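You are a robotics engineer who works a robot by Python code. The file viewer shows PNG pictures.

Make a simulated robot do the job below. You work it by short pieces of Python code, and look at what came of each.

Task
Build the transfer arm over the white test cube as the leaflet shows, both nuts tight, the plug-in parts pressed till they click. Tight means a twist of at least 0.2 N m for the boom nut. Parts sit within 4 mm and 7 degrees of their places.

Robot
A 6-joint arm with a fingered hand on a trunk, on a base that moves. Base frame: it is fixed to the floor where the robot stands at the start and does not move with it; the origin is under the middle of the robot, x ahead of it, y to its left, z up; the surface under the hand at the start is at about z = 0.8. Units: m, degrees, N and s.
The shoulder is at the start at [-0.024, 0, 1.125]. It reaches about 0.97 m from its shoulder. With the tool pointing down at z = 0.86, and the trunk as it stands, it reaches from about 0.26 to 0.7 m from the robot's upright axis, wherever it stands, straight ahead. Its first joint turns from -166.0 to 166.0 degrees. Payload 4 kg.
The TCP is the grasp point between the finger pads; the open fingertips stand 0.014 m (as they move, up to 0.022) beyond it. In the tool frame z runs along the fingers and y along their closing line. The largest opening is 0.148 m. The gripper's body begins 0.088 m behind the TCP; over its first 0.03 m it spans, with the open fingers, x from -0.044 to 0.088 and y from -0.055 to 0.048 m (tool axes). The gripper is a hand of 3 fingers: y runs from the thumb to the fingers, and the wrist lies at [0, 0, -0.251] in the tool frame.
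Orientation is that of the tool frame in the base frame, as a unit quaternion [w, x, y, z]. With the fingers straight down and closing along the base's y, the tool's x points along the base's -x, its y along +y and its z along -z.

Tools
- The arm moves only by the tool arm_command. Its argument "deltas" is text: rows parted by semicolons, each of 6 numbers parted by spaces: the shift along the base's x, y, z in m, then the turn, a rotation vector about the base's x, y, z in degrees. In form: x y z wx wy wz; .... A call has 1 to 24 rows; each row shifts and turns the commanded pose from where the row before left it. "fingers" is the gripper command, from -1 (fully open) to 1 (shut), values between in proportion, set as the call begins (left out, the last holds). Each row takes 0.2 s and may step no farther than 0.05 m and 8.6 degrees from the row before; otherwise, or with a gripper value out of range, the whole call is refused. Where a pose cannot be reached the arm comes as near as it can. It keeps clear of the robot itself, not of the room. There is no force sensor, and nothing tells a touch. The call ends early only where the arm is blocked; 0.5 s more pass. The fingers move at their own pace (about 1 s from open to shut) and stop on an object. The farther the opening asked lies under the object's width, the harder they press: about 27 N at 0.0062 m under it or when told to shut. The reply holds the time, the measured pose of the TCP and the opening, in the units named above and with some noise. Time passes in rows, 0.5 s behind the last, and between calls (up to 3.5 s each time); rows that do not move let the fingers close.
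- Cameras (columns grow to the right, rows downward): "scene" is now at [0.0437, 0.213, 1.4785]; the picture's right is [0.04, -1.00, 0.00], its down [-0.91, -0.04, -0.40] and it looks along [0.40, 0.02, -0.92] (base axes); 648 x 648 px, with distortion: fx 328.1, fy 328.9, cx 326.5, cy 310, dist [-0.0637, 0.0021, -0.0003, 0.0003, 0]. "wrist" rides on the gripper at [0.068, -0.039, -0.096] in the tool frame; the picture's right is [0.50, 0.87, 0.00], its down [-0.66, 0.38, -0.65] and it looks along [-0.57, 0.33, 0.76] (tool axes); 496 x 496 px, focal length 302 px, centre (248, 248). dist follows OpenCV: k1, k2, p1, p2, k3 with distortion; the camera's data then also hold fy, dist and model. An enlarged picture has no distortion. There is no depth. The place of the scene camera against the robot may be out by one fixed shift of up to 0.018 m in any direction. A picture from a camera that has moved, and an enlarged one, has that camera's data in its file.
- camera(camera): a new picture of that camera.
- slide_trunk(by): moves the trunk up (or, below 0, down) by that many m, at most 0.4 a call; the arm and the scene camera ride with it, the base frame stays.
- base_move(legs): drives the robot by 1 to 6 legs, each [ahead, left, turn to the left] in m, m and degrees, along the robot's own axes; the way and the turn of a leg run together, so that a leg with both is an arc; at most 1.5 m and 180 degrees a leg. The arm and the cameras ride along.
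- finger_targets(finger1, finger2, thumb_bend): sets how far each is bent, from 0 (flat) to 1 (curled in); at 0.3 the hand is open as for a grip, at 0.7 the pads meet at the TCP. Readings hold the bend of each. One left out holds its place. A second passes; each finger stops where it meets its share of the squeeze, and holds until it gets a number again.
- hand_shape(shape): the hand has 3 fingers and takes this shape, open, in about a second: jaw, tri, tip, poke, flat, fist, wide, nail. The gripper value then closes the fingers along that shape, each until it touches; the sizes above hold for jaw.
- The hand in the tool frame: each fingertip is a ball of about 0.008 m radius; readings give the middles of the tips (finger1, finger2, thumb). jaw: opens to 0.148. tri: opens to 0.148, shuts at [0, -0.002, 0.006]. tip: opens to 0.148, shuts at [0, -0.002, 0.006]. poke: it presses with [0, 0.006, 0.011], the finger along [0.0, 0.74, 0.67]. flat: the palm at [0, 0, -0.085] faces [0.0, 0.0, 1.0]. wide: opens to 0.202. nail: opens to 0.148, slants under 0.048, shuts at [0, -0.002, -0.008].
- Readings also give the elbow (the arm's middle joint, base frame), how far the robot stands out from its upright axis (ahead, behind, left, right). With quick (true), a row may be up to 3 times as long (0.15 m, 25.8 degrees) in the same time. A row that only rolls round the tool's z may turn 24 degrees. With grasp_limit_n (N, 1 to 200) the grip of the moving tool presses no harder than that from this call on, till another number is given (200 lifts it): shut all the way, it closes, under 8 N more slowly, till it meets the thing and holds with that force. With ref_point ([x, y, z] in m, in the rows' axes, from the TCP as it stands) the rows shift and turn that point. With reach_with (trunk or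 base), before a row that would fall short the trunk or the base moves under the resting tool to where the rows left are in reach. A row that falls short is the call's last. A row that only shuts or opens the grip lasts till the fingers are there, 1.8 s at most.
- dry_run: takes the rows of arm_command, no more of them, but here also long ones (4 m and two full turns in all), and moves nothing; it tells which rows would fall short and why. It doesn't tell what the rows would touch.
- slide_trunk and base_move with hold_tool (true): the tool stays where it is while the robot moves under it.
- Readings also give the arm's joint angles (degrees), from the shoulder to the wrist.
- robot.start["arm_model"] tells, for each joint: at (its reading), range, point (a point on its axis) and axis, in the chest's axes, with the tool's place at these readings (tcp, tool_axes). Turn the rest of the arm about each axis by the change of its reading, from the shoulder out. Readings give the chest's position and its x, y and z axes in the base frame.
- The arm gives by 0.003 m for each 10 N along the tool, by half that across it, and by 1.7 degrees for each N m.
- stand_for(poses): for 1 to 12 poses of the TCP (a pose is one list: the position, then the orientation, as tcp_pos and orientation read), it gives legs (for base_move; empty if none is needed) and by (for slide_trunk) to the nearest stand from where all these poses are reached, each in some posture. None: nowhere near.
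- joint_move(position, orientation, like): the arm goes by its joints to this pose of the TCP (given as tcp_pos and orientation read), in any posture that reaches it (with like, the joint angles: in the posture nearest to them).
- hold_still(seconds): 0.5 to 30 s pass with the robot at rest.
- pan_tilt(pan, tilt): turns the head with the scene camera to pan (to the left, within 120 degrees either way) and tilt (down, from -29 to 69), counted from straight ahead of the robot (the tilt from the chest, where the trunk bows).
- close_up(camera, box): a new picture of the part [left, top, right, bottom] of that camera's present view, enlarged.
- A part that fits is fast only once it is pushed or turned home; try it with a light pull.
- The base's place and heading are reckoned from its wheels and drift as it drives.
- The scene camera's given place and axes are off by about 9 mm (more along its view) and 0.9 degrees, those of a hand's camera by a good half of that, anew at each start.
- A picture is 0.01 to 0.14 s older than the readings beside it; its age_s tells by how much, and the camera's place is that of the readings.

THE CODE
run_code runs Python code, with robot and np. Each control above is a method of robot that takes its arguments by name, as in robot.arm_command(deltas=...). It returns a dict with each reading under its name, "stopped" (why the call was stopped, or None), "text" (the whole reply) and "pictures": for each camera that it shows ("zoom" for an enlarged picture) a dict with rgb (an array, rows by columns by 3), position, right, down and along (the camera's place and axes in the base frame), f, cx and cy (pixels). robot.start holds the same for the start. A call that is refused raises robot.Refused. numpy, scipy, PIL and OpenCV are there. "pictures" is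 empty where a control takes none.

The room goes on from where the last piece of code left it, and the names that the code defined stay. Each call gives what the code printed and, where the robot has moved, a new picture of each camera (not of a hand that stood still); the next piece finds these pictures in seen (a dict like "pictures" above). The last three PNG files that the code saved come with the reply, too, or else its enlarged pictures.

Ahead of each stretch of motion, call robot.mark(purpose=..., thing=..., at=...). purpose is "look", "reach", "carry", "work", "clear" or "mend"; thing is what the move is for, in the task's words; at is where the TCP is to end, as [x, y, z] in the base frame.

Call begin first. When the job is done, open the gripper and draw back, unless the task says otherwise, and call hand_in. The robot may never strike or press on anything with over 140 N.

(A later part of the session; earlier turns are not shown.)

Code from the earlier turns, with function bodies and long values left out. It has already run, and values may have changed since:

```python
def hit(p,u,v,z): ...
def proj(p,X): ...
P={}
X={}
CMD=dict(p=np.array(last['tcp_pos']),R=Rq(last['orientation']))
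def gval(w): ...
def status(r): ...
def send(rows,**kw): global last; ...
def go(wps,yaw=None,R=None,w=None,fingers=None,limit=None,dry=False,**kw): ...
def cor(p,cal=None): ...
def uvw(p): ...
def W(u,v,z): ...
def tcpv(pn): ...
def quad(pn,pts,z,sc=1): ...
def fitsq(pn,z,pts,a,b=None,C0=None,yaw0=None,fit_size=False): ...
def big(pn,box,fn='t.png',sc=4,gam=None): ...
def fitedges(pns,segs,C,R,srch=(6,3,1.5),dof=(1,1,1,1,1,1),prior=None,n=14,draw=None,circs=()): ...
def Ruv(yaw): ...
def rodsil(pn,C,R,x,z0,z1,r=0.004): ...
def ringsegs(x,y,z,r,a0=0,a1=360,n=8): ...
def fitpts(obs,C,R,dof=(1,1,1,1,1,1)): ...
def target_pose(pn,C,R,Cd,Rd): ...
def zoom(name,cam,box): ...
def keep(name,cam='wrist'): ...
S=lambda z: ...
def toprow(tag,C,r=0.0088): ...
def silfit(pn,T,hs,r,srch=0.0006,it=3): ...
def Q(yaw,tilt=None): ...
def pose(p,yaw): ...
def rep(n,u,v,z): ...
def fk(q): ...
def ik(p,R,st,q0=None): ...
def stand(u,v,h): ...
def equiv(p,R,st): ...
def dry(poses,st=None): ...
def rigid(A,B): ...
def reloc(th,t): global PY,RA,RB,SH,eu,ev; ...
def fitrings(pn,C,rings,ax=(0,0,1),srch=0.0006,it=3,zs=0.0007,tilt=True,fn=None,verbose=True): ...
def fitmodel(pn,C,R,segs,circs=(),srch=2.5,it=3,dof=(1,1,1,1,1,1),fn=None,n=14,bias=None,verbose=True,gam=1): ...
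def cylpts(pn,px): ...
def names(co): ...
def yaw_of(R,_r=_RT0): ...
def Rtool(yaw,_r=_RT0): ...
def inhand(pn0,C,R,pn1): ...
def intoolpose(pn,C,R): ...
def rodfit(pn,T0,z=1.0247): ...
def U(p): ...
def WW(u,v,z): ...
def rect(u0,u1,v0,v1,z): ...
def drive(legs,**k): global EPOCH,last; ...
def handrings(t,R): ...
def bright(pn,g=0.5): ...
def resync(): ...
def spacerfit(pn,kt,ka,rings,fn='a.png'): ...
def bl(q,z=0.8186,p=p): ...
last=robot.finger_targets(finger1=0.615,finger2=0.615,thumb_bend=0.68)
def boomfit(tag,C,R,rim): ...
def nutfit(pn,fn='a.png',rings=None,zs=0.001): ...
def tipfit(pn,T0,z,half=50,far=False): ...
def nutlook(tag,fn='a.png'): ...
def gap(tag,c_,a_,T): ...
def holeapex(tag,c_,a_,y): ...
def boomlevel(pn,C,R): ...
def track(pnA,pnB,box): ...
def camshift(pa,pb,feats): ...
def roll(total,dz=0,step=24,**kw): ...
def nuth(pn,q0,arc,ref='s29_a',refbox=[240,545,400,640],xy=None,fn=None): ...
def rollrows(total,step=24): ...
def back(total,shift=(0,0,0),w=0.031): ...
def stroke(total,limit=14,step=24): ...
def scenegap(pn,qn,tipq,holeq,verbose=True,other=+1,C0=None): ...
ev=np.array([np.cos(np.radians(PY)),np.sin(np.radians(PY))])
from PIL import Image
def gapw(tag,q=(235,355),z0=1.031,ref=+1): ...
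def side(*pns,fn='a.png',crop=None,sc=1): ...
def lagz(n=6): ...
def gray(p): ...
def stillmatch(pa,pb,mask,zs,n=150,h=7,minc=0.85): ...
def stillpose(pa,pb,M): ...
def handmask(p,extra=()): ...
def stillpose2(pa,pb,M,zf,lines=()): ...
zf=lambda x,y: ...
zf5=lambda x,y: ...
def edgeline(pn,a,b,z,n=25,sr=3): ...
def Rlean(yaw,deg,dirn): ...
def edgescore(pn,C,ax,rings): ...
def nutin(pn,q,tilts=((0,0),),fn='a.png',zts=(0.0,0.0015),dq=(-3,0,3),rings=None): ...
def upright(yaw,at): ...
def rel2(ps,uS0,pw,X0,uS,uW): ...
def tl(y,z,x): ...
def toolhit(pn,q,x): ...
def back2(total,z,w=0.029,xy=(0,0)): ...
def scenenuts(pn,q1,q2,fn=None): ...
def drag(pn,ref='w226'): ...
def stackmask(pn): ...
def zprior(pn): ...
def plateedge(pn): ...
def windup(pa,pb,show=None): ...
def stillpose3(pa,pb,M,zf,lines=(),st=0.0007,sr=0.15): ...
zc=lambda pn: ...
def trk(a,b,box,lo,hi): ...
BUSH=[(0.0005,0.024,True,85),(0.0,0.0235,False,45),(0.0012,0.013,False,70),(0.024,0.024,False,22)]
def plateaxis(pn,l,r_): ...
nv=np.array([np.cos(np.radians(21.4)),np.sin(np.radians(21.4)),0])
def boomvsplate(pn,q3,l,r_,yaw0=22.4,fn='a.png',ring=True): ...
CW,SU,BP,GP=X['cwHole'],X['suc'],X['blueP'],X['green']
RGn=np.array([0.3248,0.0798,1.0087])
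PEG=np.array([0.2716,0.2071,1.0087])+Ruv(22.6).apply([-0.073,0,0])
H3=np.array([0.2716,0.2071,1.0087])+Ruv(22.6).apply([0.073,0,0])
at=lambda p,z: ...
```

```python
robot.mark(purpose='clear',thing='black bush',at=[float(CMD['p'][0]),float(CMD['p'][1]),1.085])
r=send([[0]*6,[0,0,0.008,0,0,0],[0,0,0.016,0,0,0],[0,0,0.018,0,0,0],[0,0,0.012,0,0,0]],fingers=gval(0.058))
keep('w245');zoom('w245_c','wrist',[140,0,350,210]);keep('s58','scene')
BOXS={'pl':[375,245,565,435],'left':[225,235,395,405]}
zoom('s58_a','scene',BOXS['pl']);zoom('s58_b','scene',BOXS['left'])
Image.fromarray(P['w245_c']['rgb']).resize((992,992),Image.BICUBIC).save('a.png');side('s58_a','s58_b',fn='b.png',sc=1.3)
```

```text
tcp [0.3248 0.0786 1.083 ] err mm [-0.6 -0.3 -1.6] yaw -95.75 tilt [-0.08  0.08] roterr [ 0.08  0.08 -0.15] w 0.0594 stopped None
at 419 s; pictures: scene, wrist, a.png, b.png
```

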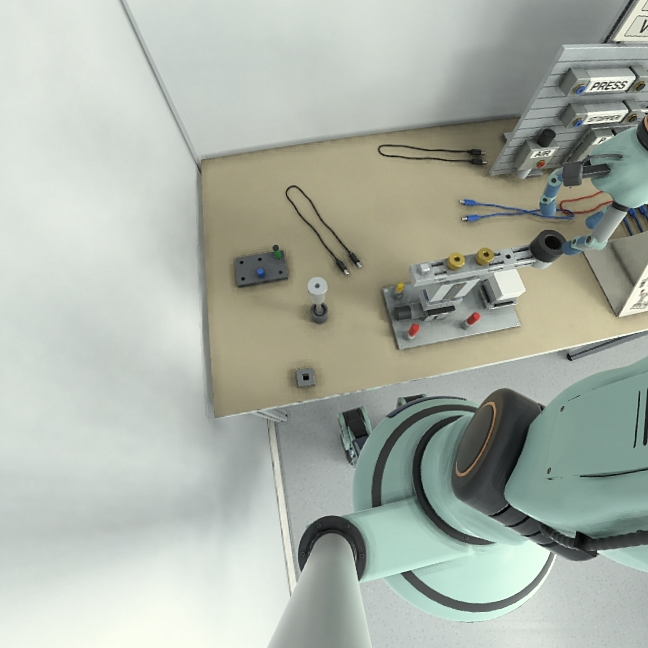

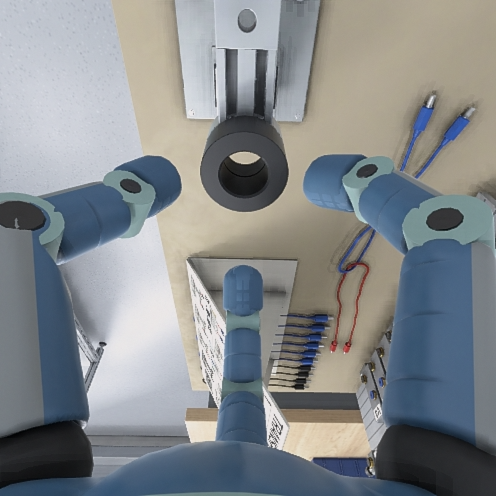

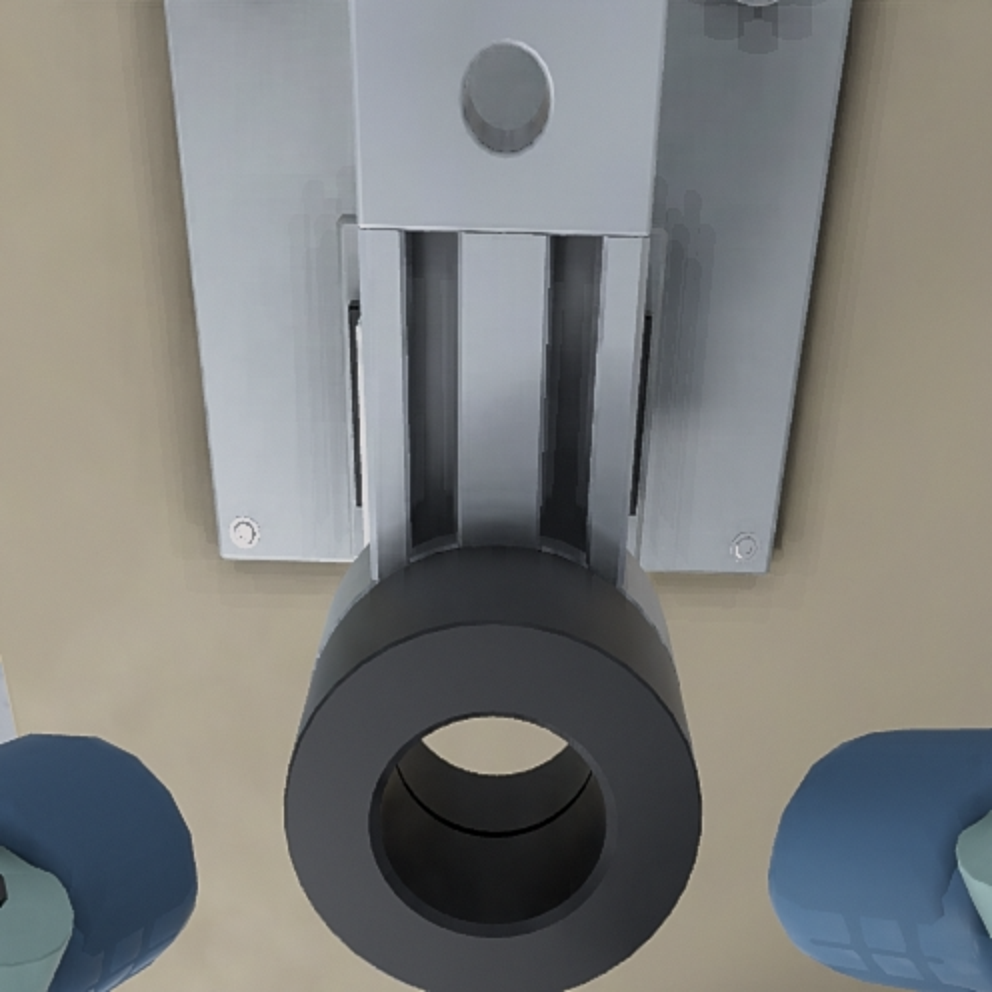

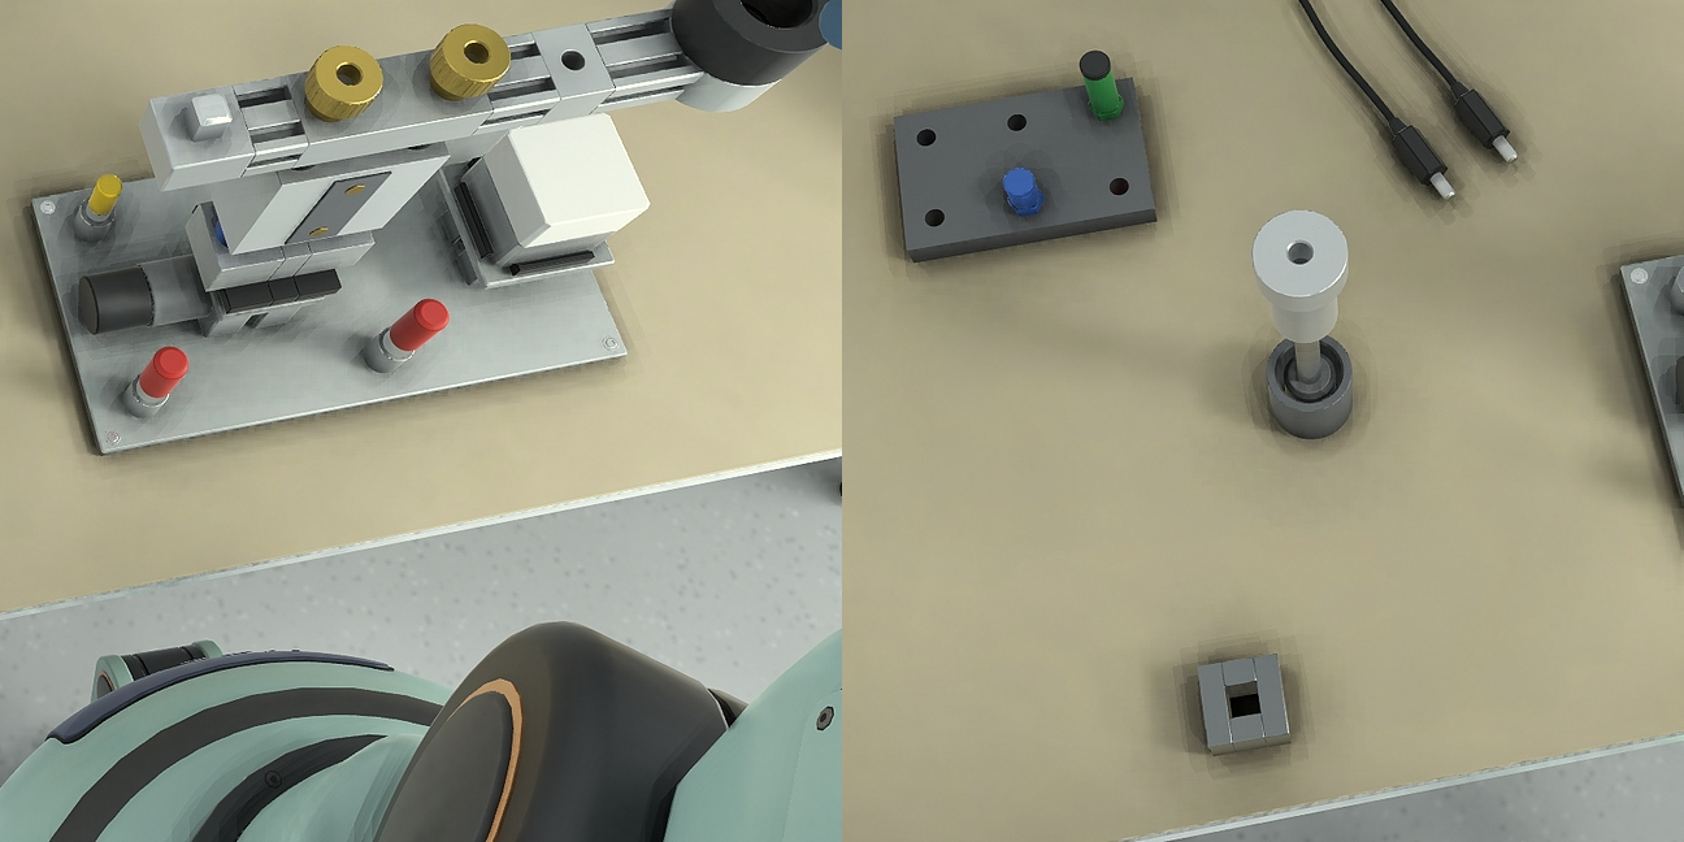

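```python
zoom('s58_c','scene',[279,351,333,405]);Image.fromarray(P['s58_c']['rgb']).resize((972,972),Image.BICUBIC).save('a.png')
robot.mark(purpose='reach',thing='counterweight',at=[float(x) for x in CW])
drive([[-0.10,0,0]])
keep('w246');keep('s59','scene');resync()
pn=cor(P['s59'])
def boxof(pts,m=12):
    uv=proj(pn,np.array(pts));c=(uv.min(0)+uv.max(0))/2;h=(uv.max(0)-uv.min(0)).max()/2+m;return [int(c[0]-h),int(c[1]-h),int(c[0]-h)+int(2*h),int(c[1]-h)+int(2*h)]
zoom('s59_a','scene',boxof([W(-0.095,-0.07,0.8),W(-0.095,0.07,0.8),W(0.18,-0.07,0.8),at(RGn,1.03)]));zoom('s59_b','scene',boxof([CW,SU,BP,GP,W(-0.39,0.2,0.81)],16))
side('s59_a','s59_b',fn='b.png',sc=1.3)
```

```text
None [-0.0814  0.1401 23.9   ] [-0.083 -0.35   0.   ] hand [ 0.141 -0.098  1.085]
tcp [0.2324 0.039  1.0811] err mm [-7.1  0.3 -3.5] yaw -95.84 tilt [0.01 0.16] roterr [ 0.16 -0.01 -0.34] w 0.0594 stopped None
reading [0.2324 0.039  1.0811] camera says [0.2324 0.038  1.0824]
tcp [0.2324 0.039  1.0811] err mm [ 0.   0.5 -3.5] yaw -95.84 tilt [0.01 0.16] roterr [ 0.16 -0.01 -0.  ] w 0.0594 stopped None
at 420 s; pictures: scene, wrist, a.png, b.png
```

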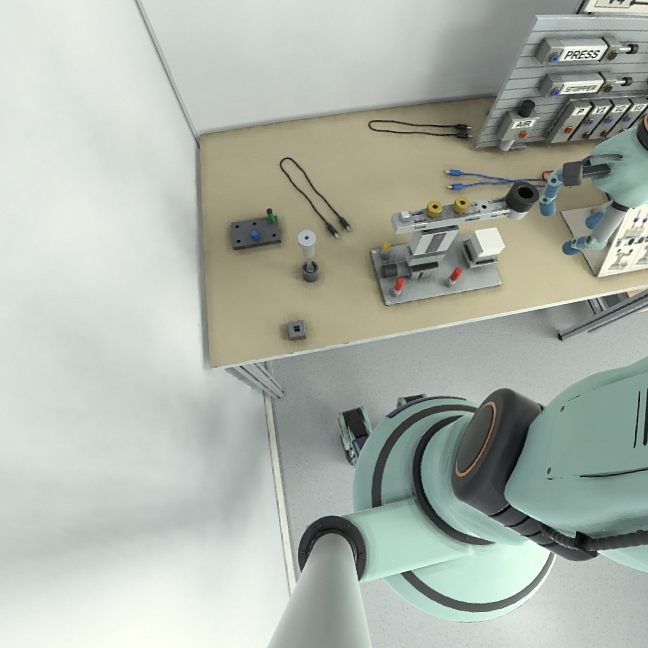

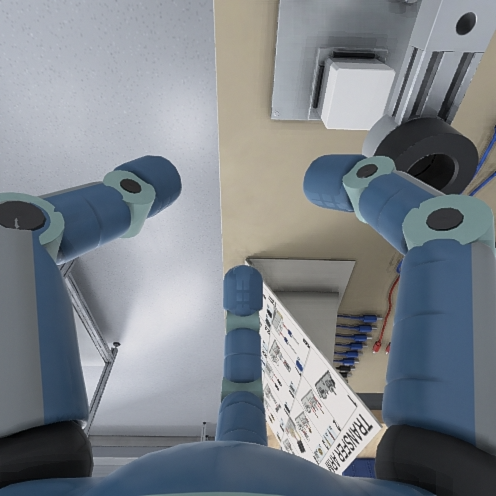

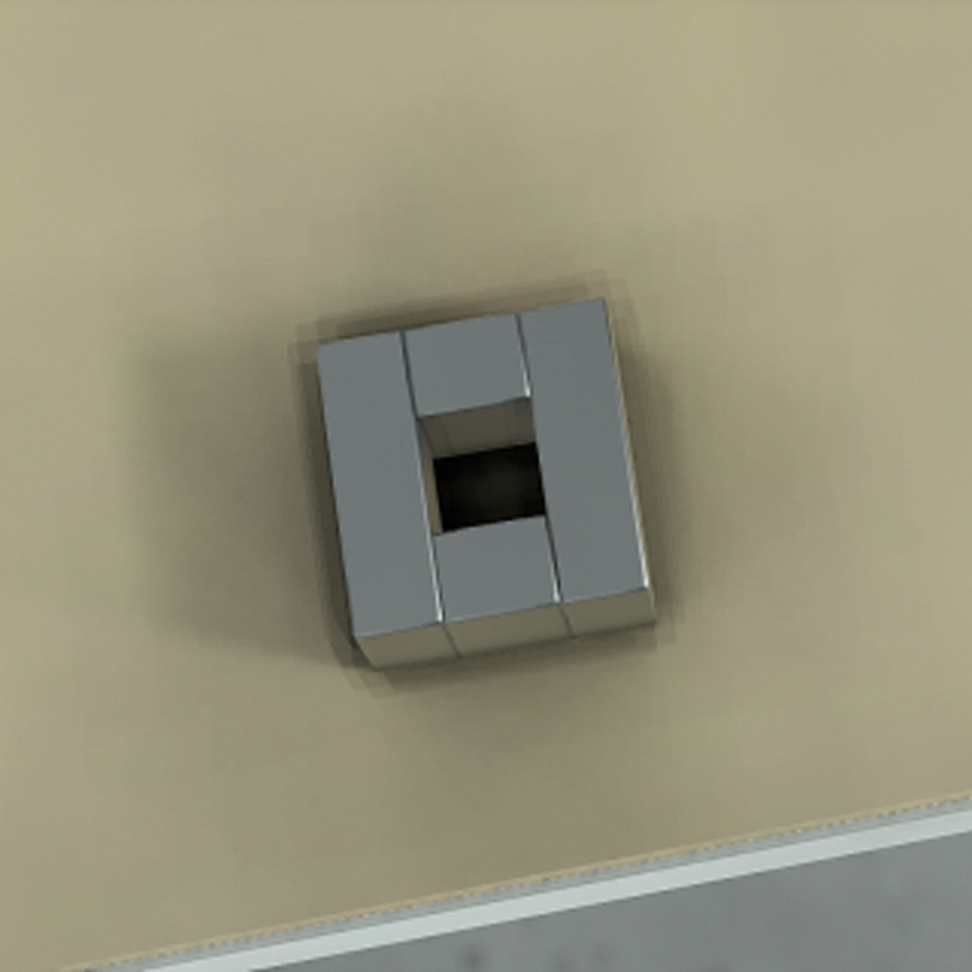

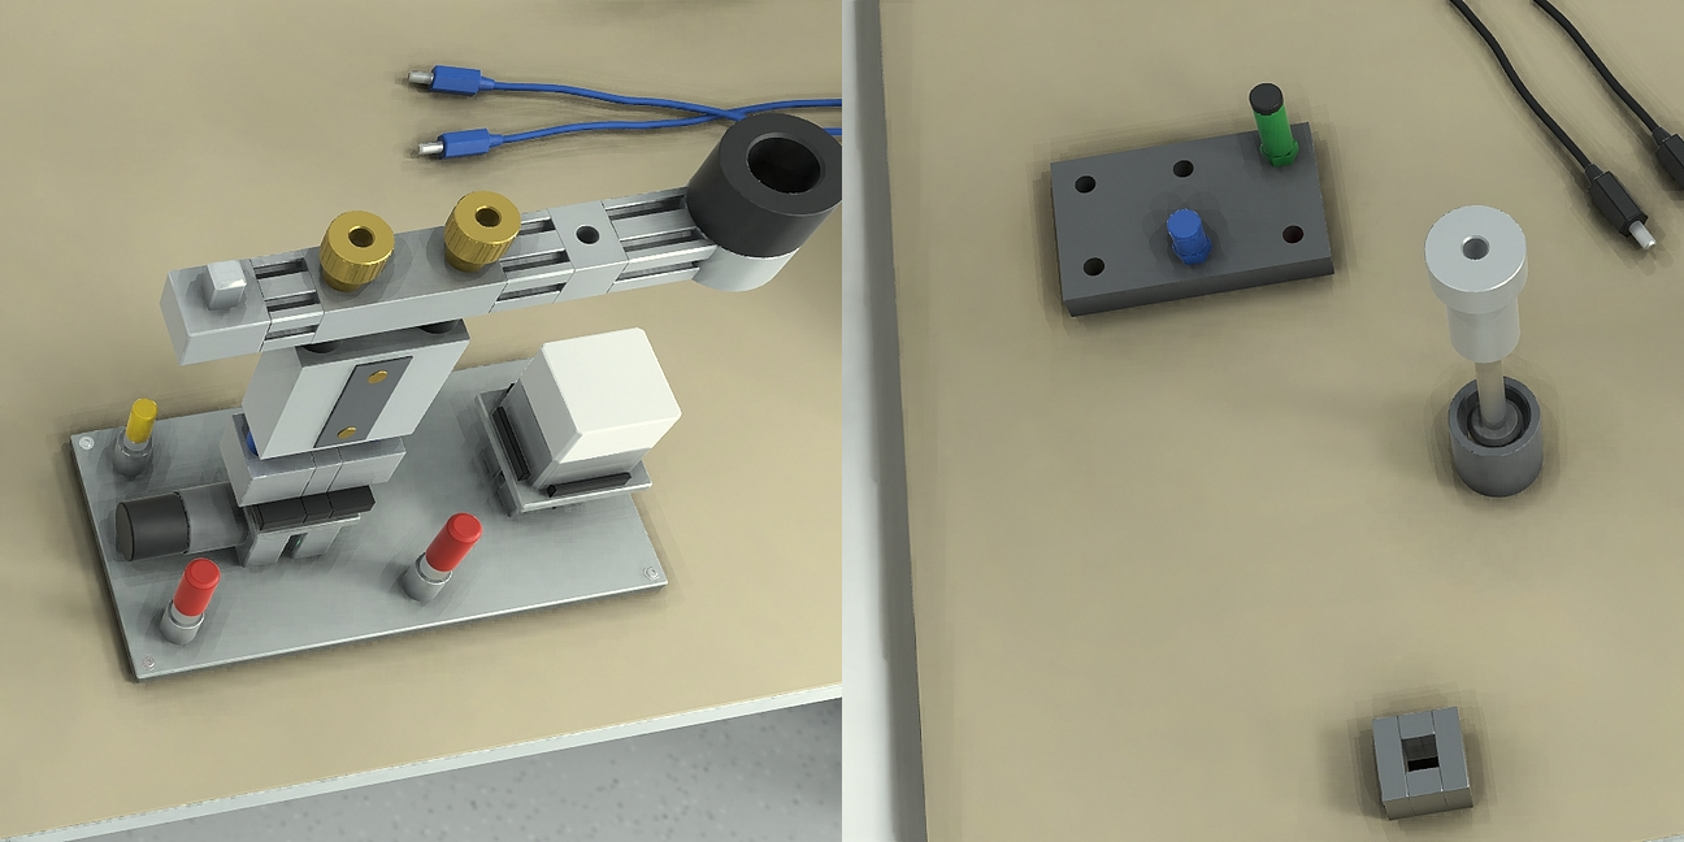

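```python
F=[('a',(48,207),(86,442),0.806),('a',(113,437),(149,662),0.806),('a',(610,343),(650,573),0.806),('a',(349,73),(360,235),1.0308),('a',(476,51),(488,215),1.0308),
   ('b',(926,137),(1085,184),0.811),('b',(1016,122),(1183,168),0.811),('b',(934,217),(1094,266),0.811),('b',(1119,186),(1293,233),0.811),('b',(1300,252),(1474,247),0.9487),('b',(1243,700),(1421,748),0.8245)]
def px(k,q): return (np.array(q,float)-([842.4,0] if k=='b' else [0,0]))/1.3
A_=[hit(cor(P['s58_'+k]),*px(k,a),z) for k,a,b,z in F];B_=[hit(cor(P['s59_'+k]),*px(k,b),z) for k,a,b,z in F]
th,t=rigid(A_,B_);print(t, np.mean(np.array(B_)-np.array(A_),0)*1e3)
pw0,pw1=cor(P['w245']),cor(P['w246'])
for a,b,z in (((246.5,20.5),(466,23),1.0087),((191.5,112.5),(276,114),0.806)):print((hit(pw1,*b,z)-hit(pw0,*a,z))*1e3)
```

```text
turn deg -0.10092471268462797 res mm [[-0.1, -0.49], [-0.29, 0.03], [0.5, -0.33], [0.08, -0.37], [0.11, 0.38], [0.56, 0.17], [0.26, 0.4], [0.36, 0.51], [-0.05, 0.06], [0.4, -0.32], [-1.83, -0.03]]
[0.0008 0.0009] [1.4747 0.4365 0.    ]
[3.5075 0.3276 0.    ]
[ 2.6021 -0.7399  0.    ]
at 420 s; pictures: none, as the robot has not moved
```

```python
X['peg'],X['H3'],X['ring']=PEG,H3,RGn
reloc(th,t+[0.0007,-0.0001])
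CW,SU,BP,GP,PEG,H3,RGn=[X[k] for k in('cwHole','suc','blueP','green','peg','H3','ring')]
def sq(h,z=0): return [((-h,-h,z),(h,-h,z)),((h,-h,z),(h,h,z)),((h,h,z),(-h,h,z)),((-h,h,z),(-h,-h,z))]
p=cor(P['s58_c']);cs=np.array([hit(p,x/1.5,y/1.5,0.8245) for x,y in ((318,346),(604,298),(649,587),(353,636))]);print(np.linalg.norm(cs-np.roll(cs,1,0),axis=1),cs.mean(0),CW)
Cc,Rc=fitmodel('s58_c',cs.mean(0),Ruv(22.5),sq(0.016)+sq(0.0063),dof=(1,1,0,0,0,1),srch=4,it=5,fn='a.png')
YC=np.degrees(np.arctan2(*Rc.apply([0,1,0])[[1,0]]));psi=YC-90
yv=Rtool(psi).apply([0,1,0]);print(psi,yv)
TC=Cc+0.0068*yv+[0,0,0.0005];HC=TC+[0,0,0.045];c0=CMD['p'].copy()
print(uvw(c0),uvw(HC))
wps=[W(-0.12,-0.10,1.075),at(HC,0.96),HC]
kw=dict(yaw=psi,v0=0.015,v1=0.008,rad=[0.09,0.06])
go(wps,dry=True,**kw);print(dry([(HC,psi),(TC-[0,0,0.004],psi)]))
```

```text
SH [0.2736 0.2074 0.826 ] PY 23.999075287315375 RA [0.284  0.1833 1.025 ] RB [0.2639 0.2281 1.025 ] robot uv [-0.0829 -0.3516  0.    ]
[0.0316 0.0316 0.0317 0.0321] [0.0782 0.4354 0.8245] [0.0794 0.4335 0.8246]
s58_c C [0.0782 0.4355 0.8245] uv [-287.81  -85.71] yaw 21.31 tilt [0. 0.] res [0.2, -0.3, 0.1, -0.2, -0.6, -0.3, -0.7, -0.6]
-68.6915693140657 [0.9316 0.3634 0.    ]
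[ 0.1376 -0.1063  1.0846] [-0.2875 -0.0789  0.87  ]
15 every row is in reach
every row is in reach
at 420 s; pictures: scene, wrist, a.png
```

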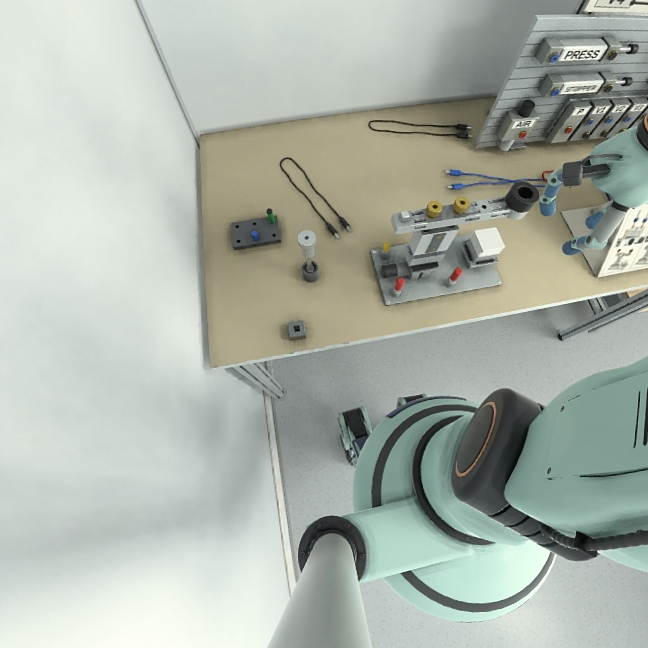

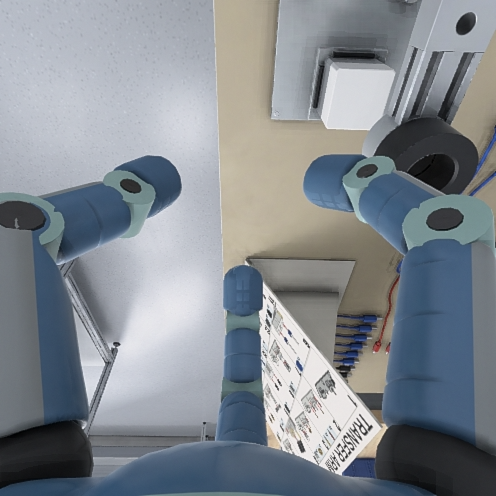

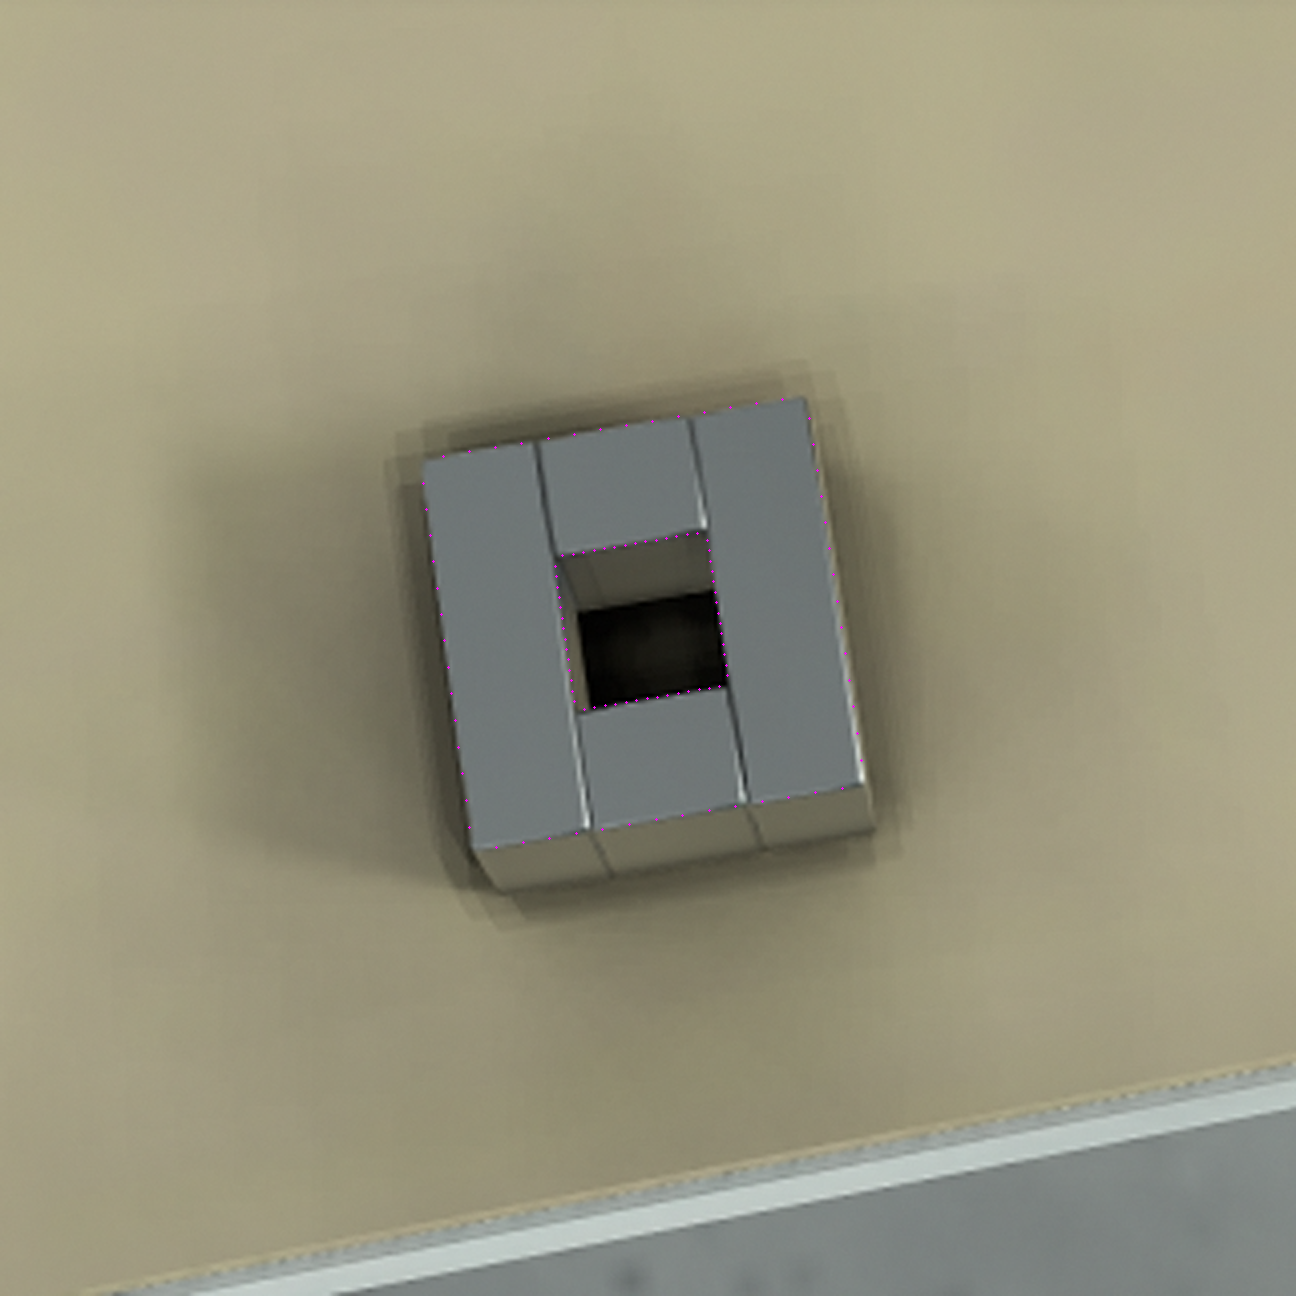

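```python
im=Image.open('leaf1.png');print(im.size)
s=im.size[0]/1500
cr=[im.crop([int(v*s) for v in b]).resize((560,560),Image.BICUBIC) for b in ((1185,900,1275,990),(905,785,995,875),(230,762,315,847))]
o=Image.new('RGB',(1680,560));[o.paste(c,(560*i,0)) for i,c in enumerate(cr)];o.save('a.png')
import os;print(sorted(f for f in os.listdir('.') if 'leaf' in f))
```

```text
(1500, 1100)
['leaf0.png', 'leaf1.png']
at 420 s; pictures: a.png
```

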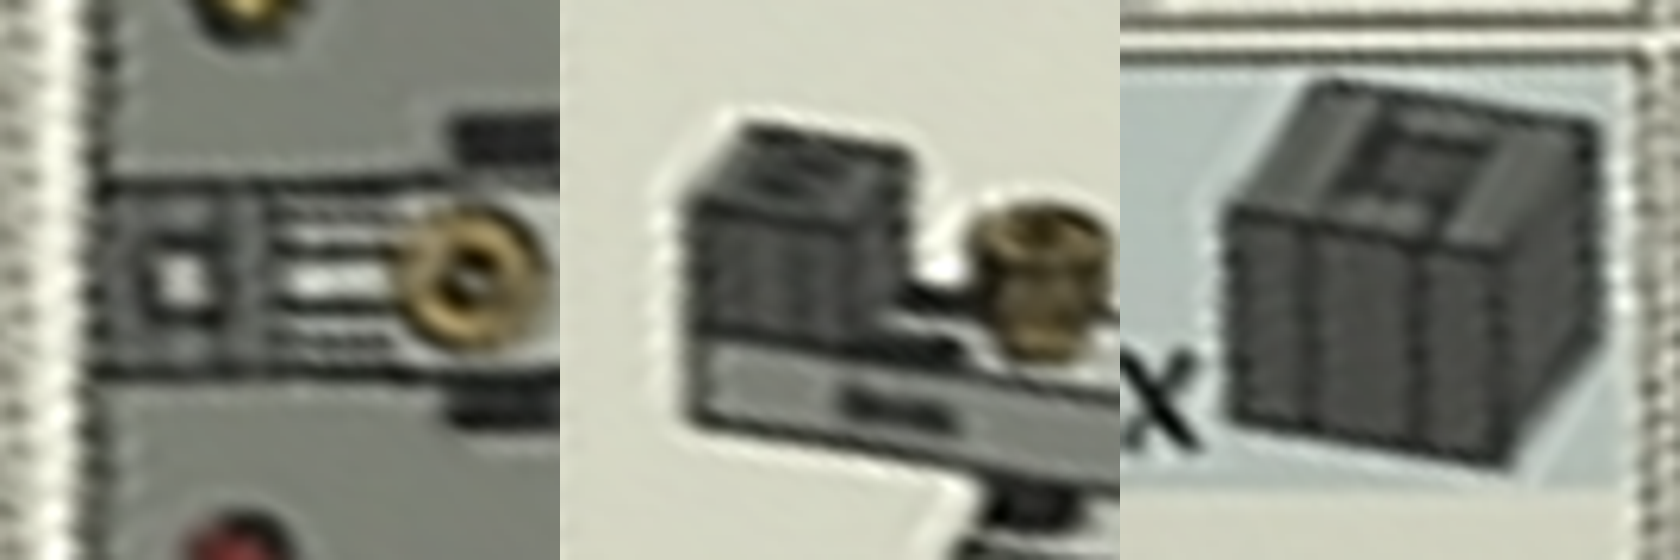

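```python
robot.mark(purpose='reach',thing='counterweight',at=[float(x) for x in TC])
r=go(wps,w=0.056,limit=11,**kw)
keep('w247');p=cor(P['w247']);q=proj(p,Cc[None])[0];print(q)
zoom('w247_a','wrist',[int(q[0])-62,int(q[1])-74,int(q[0])+62,int(q[1])+50])
Cc2,Rc2=fitmodel('w247_a',Cc,Rc,sq(0.016)+sq(0.0063),dof=(1,1,0,0,0,1),srch=14,it=6,fn='a.png')
```

```text
tcp [0.0861 0.4386 0.8681] err mm [ 1.6  0.7 -1.9] yaw -68.97 tilt [0. 0.] roterr [ 0.    0.   -0.28] w 0.0551 stopped None
[231.3414 174.9025]
w247_a C [0.0776 0.4346 0.8245] uv [-287.26  -86.62] yaw 21.02 tilt [0. 0.] res [-0.3, -1.0, -0.2, -0.9, -1.3, -1.1, -0.7, -0.1]
at 424 s; pictures: scene, wrist, a.png
```

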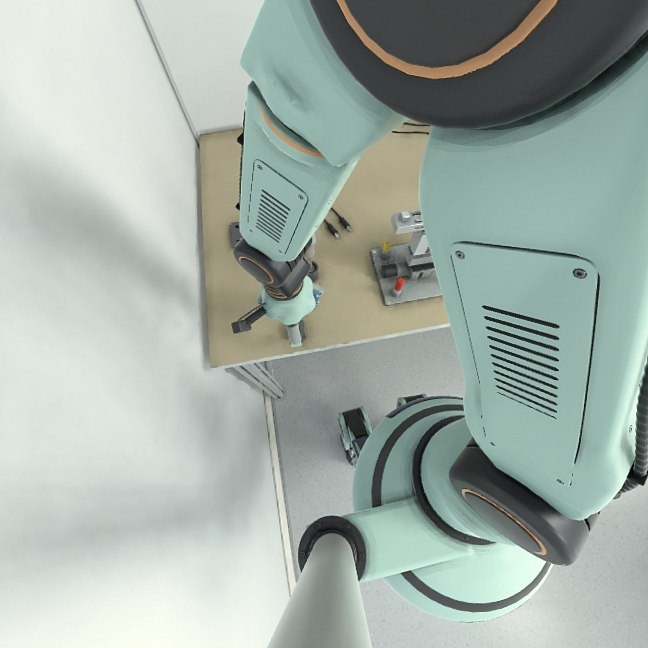

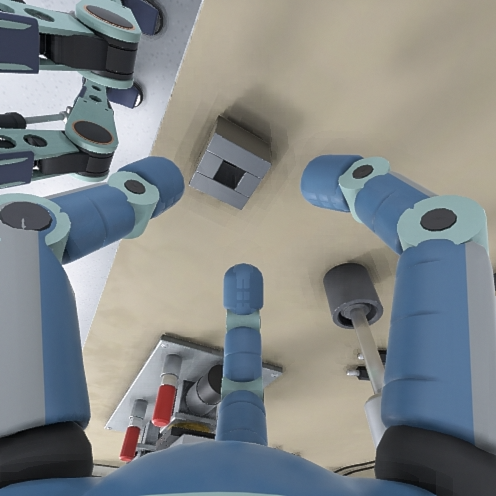

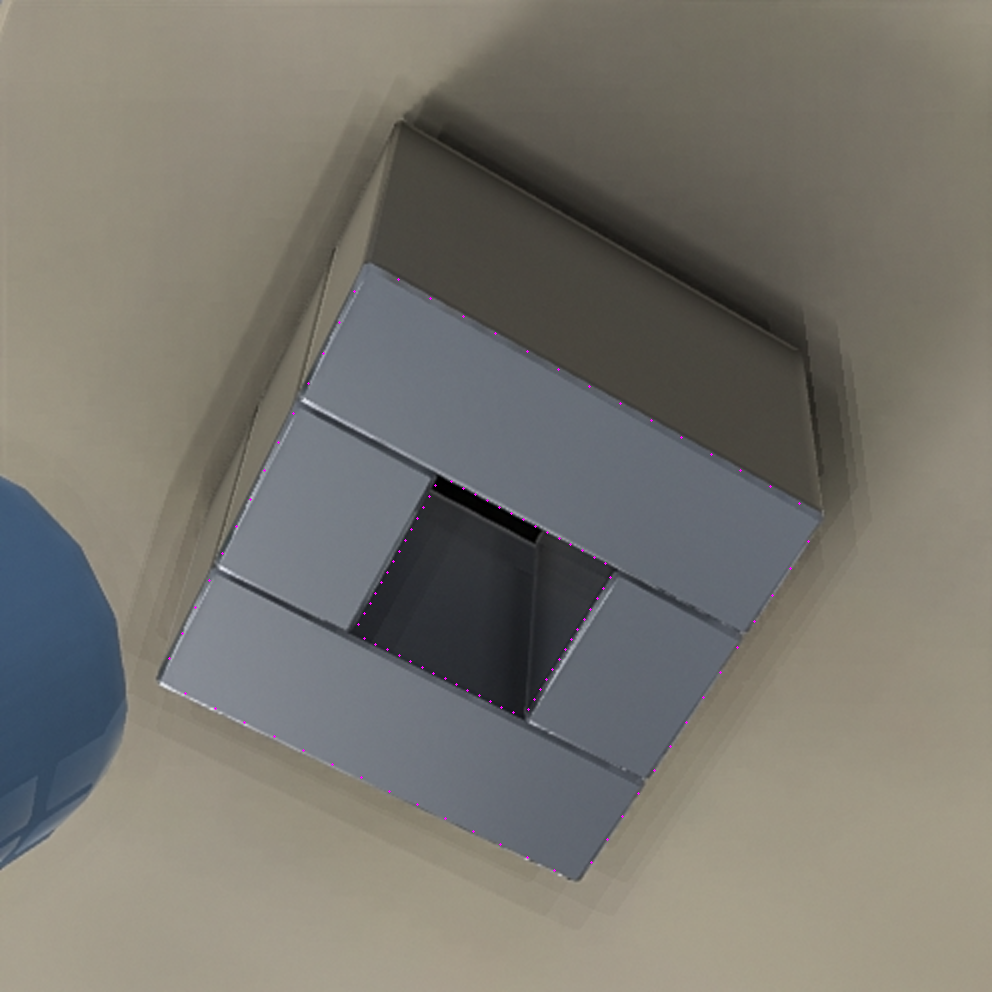

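```python
Cc3,Rc3=fitmodel('w247_a',Cc2,Rc2,sq(0.016,-0.0003)+sq(0.0064,-0.0003),dof=(1,1,1,0,0,1),srch=3,it=4)
Rt=P['w247_a']['Rt'];dpsi=np.degrees(np.arctan2(*Rc3.apply([0,1,0])[[1,0]]))-90-yaw_of(Rt);print(dpsi,yaw_of(Rt))
Cm=(Cc2+Cc3)/2;d=Cm+0.0068*Rc3.apply([0,1,0])-[0,0,0.001]-tcpv('w247_a');print(d*1e3)
TC=CMD['p']+d
robot.mark(purpose='reach',thing='counterweight',at=[float(x) for x in TC])
r=go([CMD['p']+[d[0],d[1],-0.012],TC],yaw=yaw_of(CMD['R'])+dpsi,v0=0.012,v1=0.007,acc=0.008,rad=0.01)
zoom('w248_a','wrist',[160,140,320,300])
last=robot.finger_targets(finger1=0.66,finger2=0.66,thumb_bend=0.64);print(last['fingertips'],last['bend']);status(last)
keep('w249');zoom('w249_a','wrist',[160,140,320,300]);side('w248_a','w249_a',sc=1.6)
```

```text
w247_a C [0.0773 0.4348 0.8255] uv [-287.56  -86.77] yaw 21.19 tilt [0. 0.] res [0.6, -0.6, 0.4, -0.7, -0.2, 0.1, -0.6, 0.5]
0.21830441906267595 -69.02467258473888
[ -1.3551  -0.7003 -45.1779]
tcp [0.0847 0.4374 0.8216] err mm [ 1.5  0.2 -3.2] yaw -68.56 tilt [0. 0.] roterr [-0.   -0.   -0.08] w 0.0551 stopped None
[[0.0221, 0.0125, 0.0081], [-0.0233, 0.0123, 0.0082], [0.0006, -0.0153, 0.0062]] [0.6, 0.6, 0.65]
tcp [0.0846 0.4374 0.8215] err mm [ 1.4  0.2 -3.3] yaw -68.56 tilt [0.06 0.09] roterr [ 0.09 -0.06 -0.08] w 0.0211 stopped None
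at 426 s; pictures: scene, wrist, a.png
```

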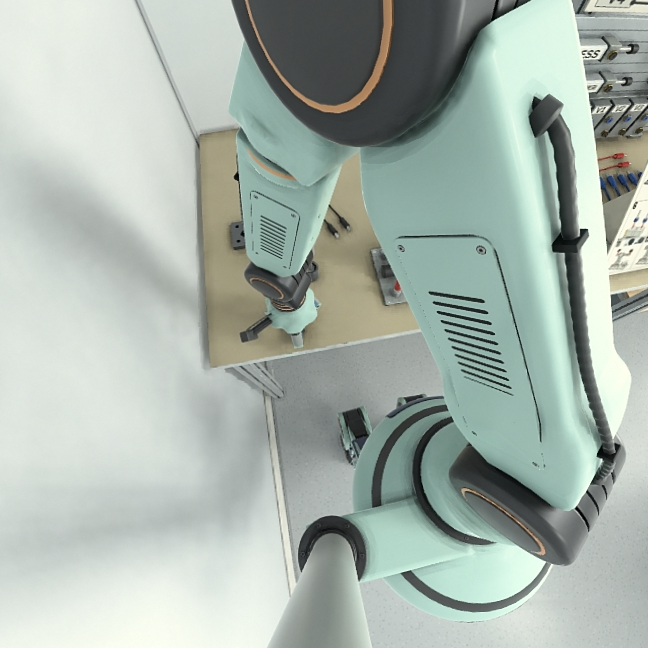

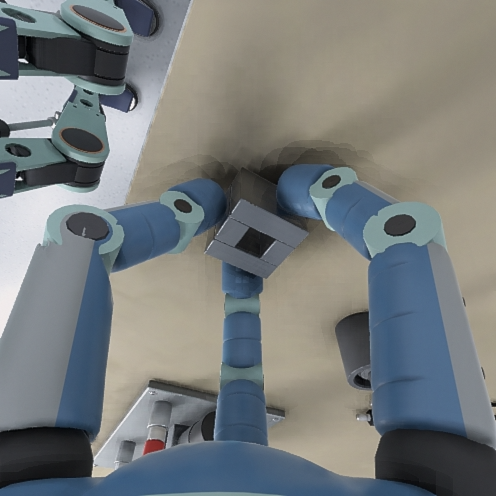

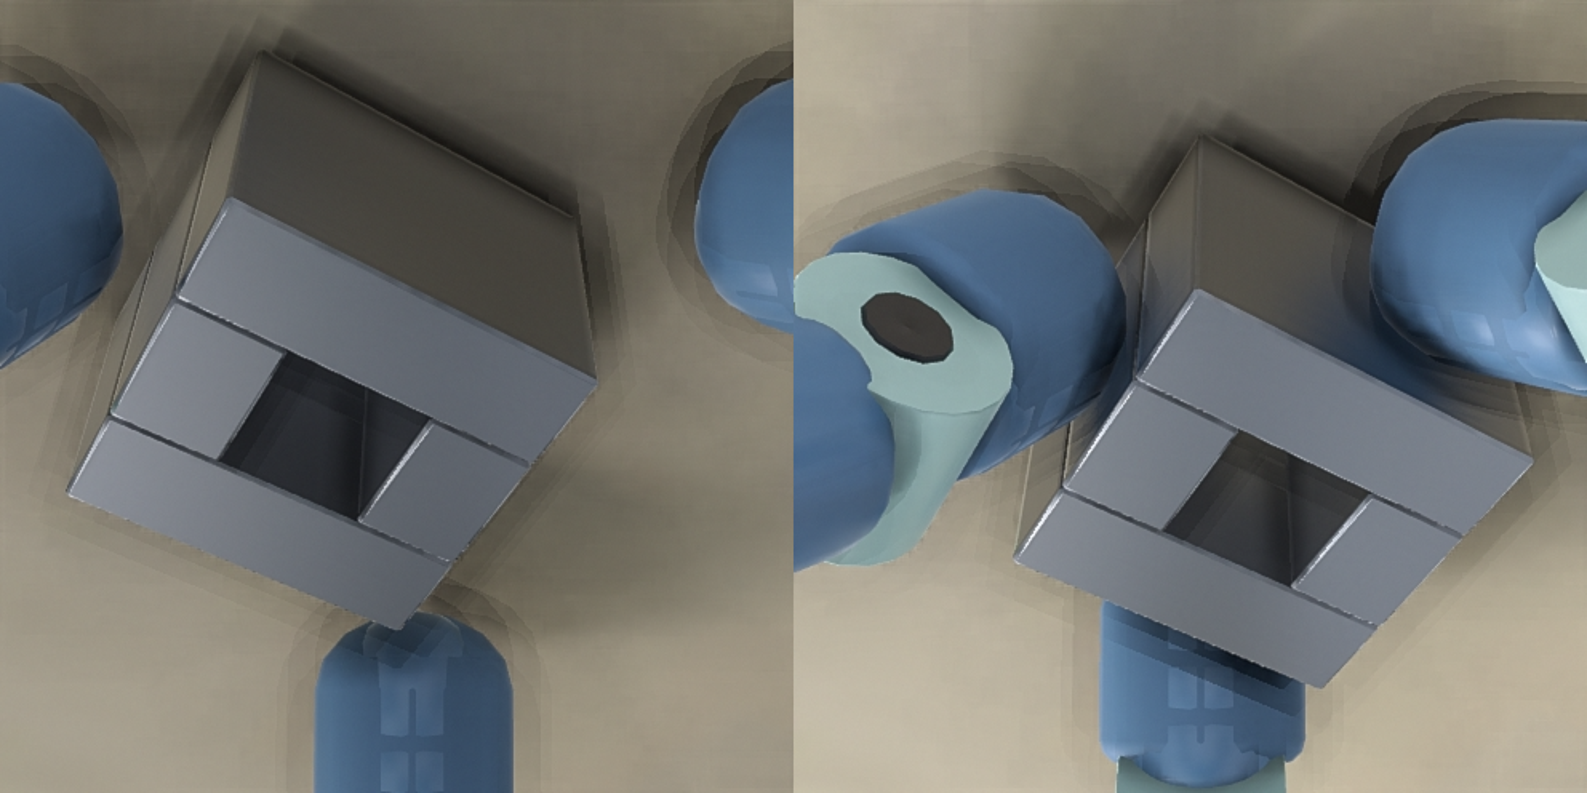

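```python
CWM=sq(0.016,-0.0003)+sq(0.0064,-0.0003)+[((-0.016,-0.016,-0.0257),(-0.016,-0.005,-0.0257)),((-0.016,-0.016,-0.002),(-0.016,-0.016,-0.025)),((-0.016,-0.016,-0.0257),(-0.006,-0.016,-0.0257))]
def cwfit(pn,qs=None,prior=None,fn='a.png'):
    p=cor(P[pn]);Rt=P[pn]['Rt'];T=tcpv(pn)
    if prior is None:
        cs=np.array([hit(p,*q,T[2]+0.002) for q in qs]);C=cs.mean(0);R=Ruv(yaw_of(Rt)+90)
    else:C,R=T+Rt.apply(prior[0]),Rt*prior[1]
    C,R=fitmodel(pn,C,R,CWM[:8],dof=(1,1,1,0,0,1),srch=8,it=4,verbose=False)
    C,R=fitmodel(pn,C,R,CWM,srch=4,it=5,fn=fn);ct=Rt.inv().apply(C-T);print('in tool',np.round(ct*1e3,2));return C,R,(ct,Rt.inv()*R)
qs=[((x-793.6)/1.6,y/1.6) for x,y in ((1198,290),(1531,461),(1322,688),(1015,560))]
C,R,cwp=cwfit('w249_a',qs)
robot.mark(purpose='carry',thing='counterweight',at=[float(PEG[0]),float(PEG[1]),1.034])
r=send([[0,0,z,0,0,0] for z in (0.006,0.01,0.008)]);print(r['fingertips'])
zoom('w250_a','wrist',[160,140,320,300]);C,R,cwp=cwfit('w250_a',prior=cwp,fn='b.png')
```

```text
w249_a C [0.0893 0.44   0.826 ] uv [-287.39  -73.71] yaw 20.54 tilt [0.34 0.17] res [0.3, -0.2, -0.0, -0.1, 0.1, 0.3, 0.4, 0.7, 0.1, -0.1, -0.0]
in tool [ 0.51  6.02 -2.55]
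tcp [0.0846 0.438  0.8472] err mm [ 1.4  0.8 -1.6] yaw -68.40 tilt [0.06 0.09] roterr [ 0.09 -0.06  0.08] w 0.0214 stopped None
[[0.0167, 0.0101, 0.0072], [-0.0185, 0.0112, 0.0072], [0.0002, -0.0224, 0.0046]]
w250_a C [0.0888 0.4406 0.8507] uv [-288.16  -73.96] yaw 21.76 tilt [ 0.54 -0.6 ] res [0.7, 0.7, 0.0, -0.2, 0.4, 0.0, -0.5, -0.0, -0.5, -0.0, -0.1]
in tool [ 0.75  5.95 -2.63]
at 427 s; pictures: scene, wrist, a.png, b.png
```

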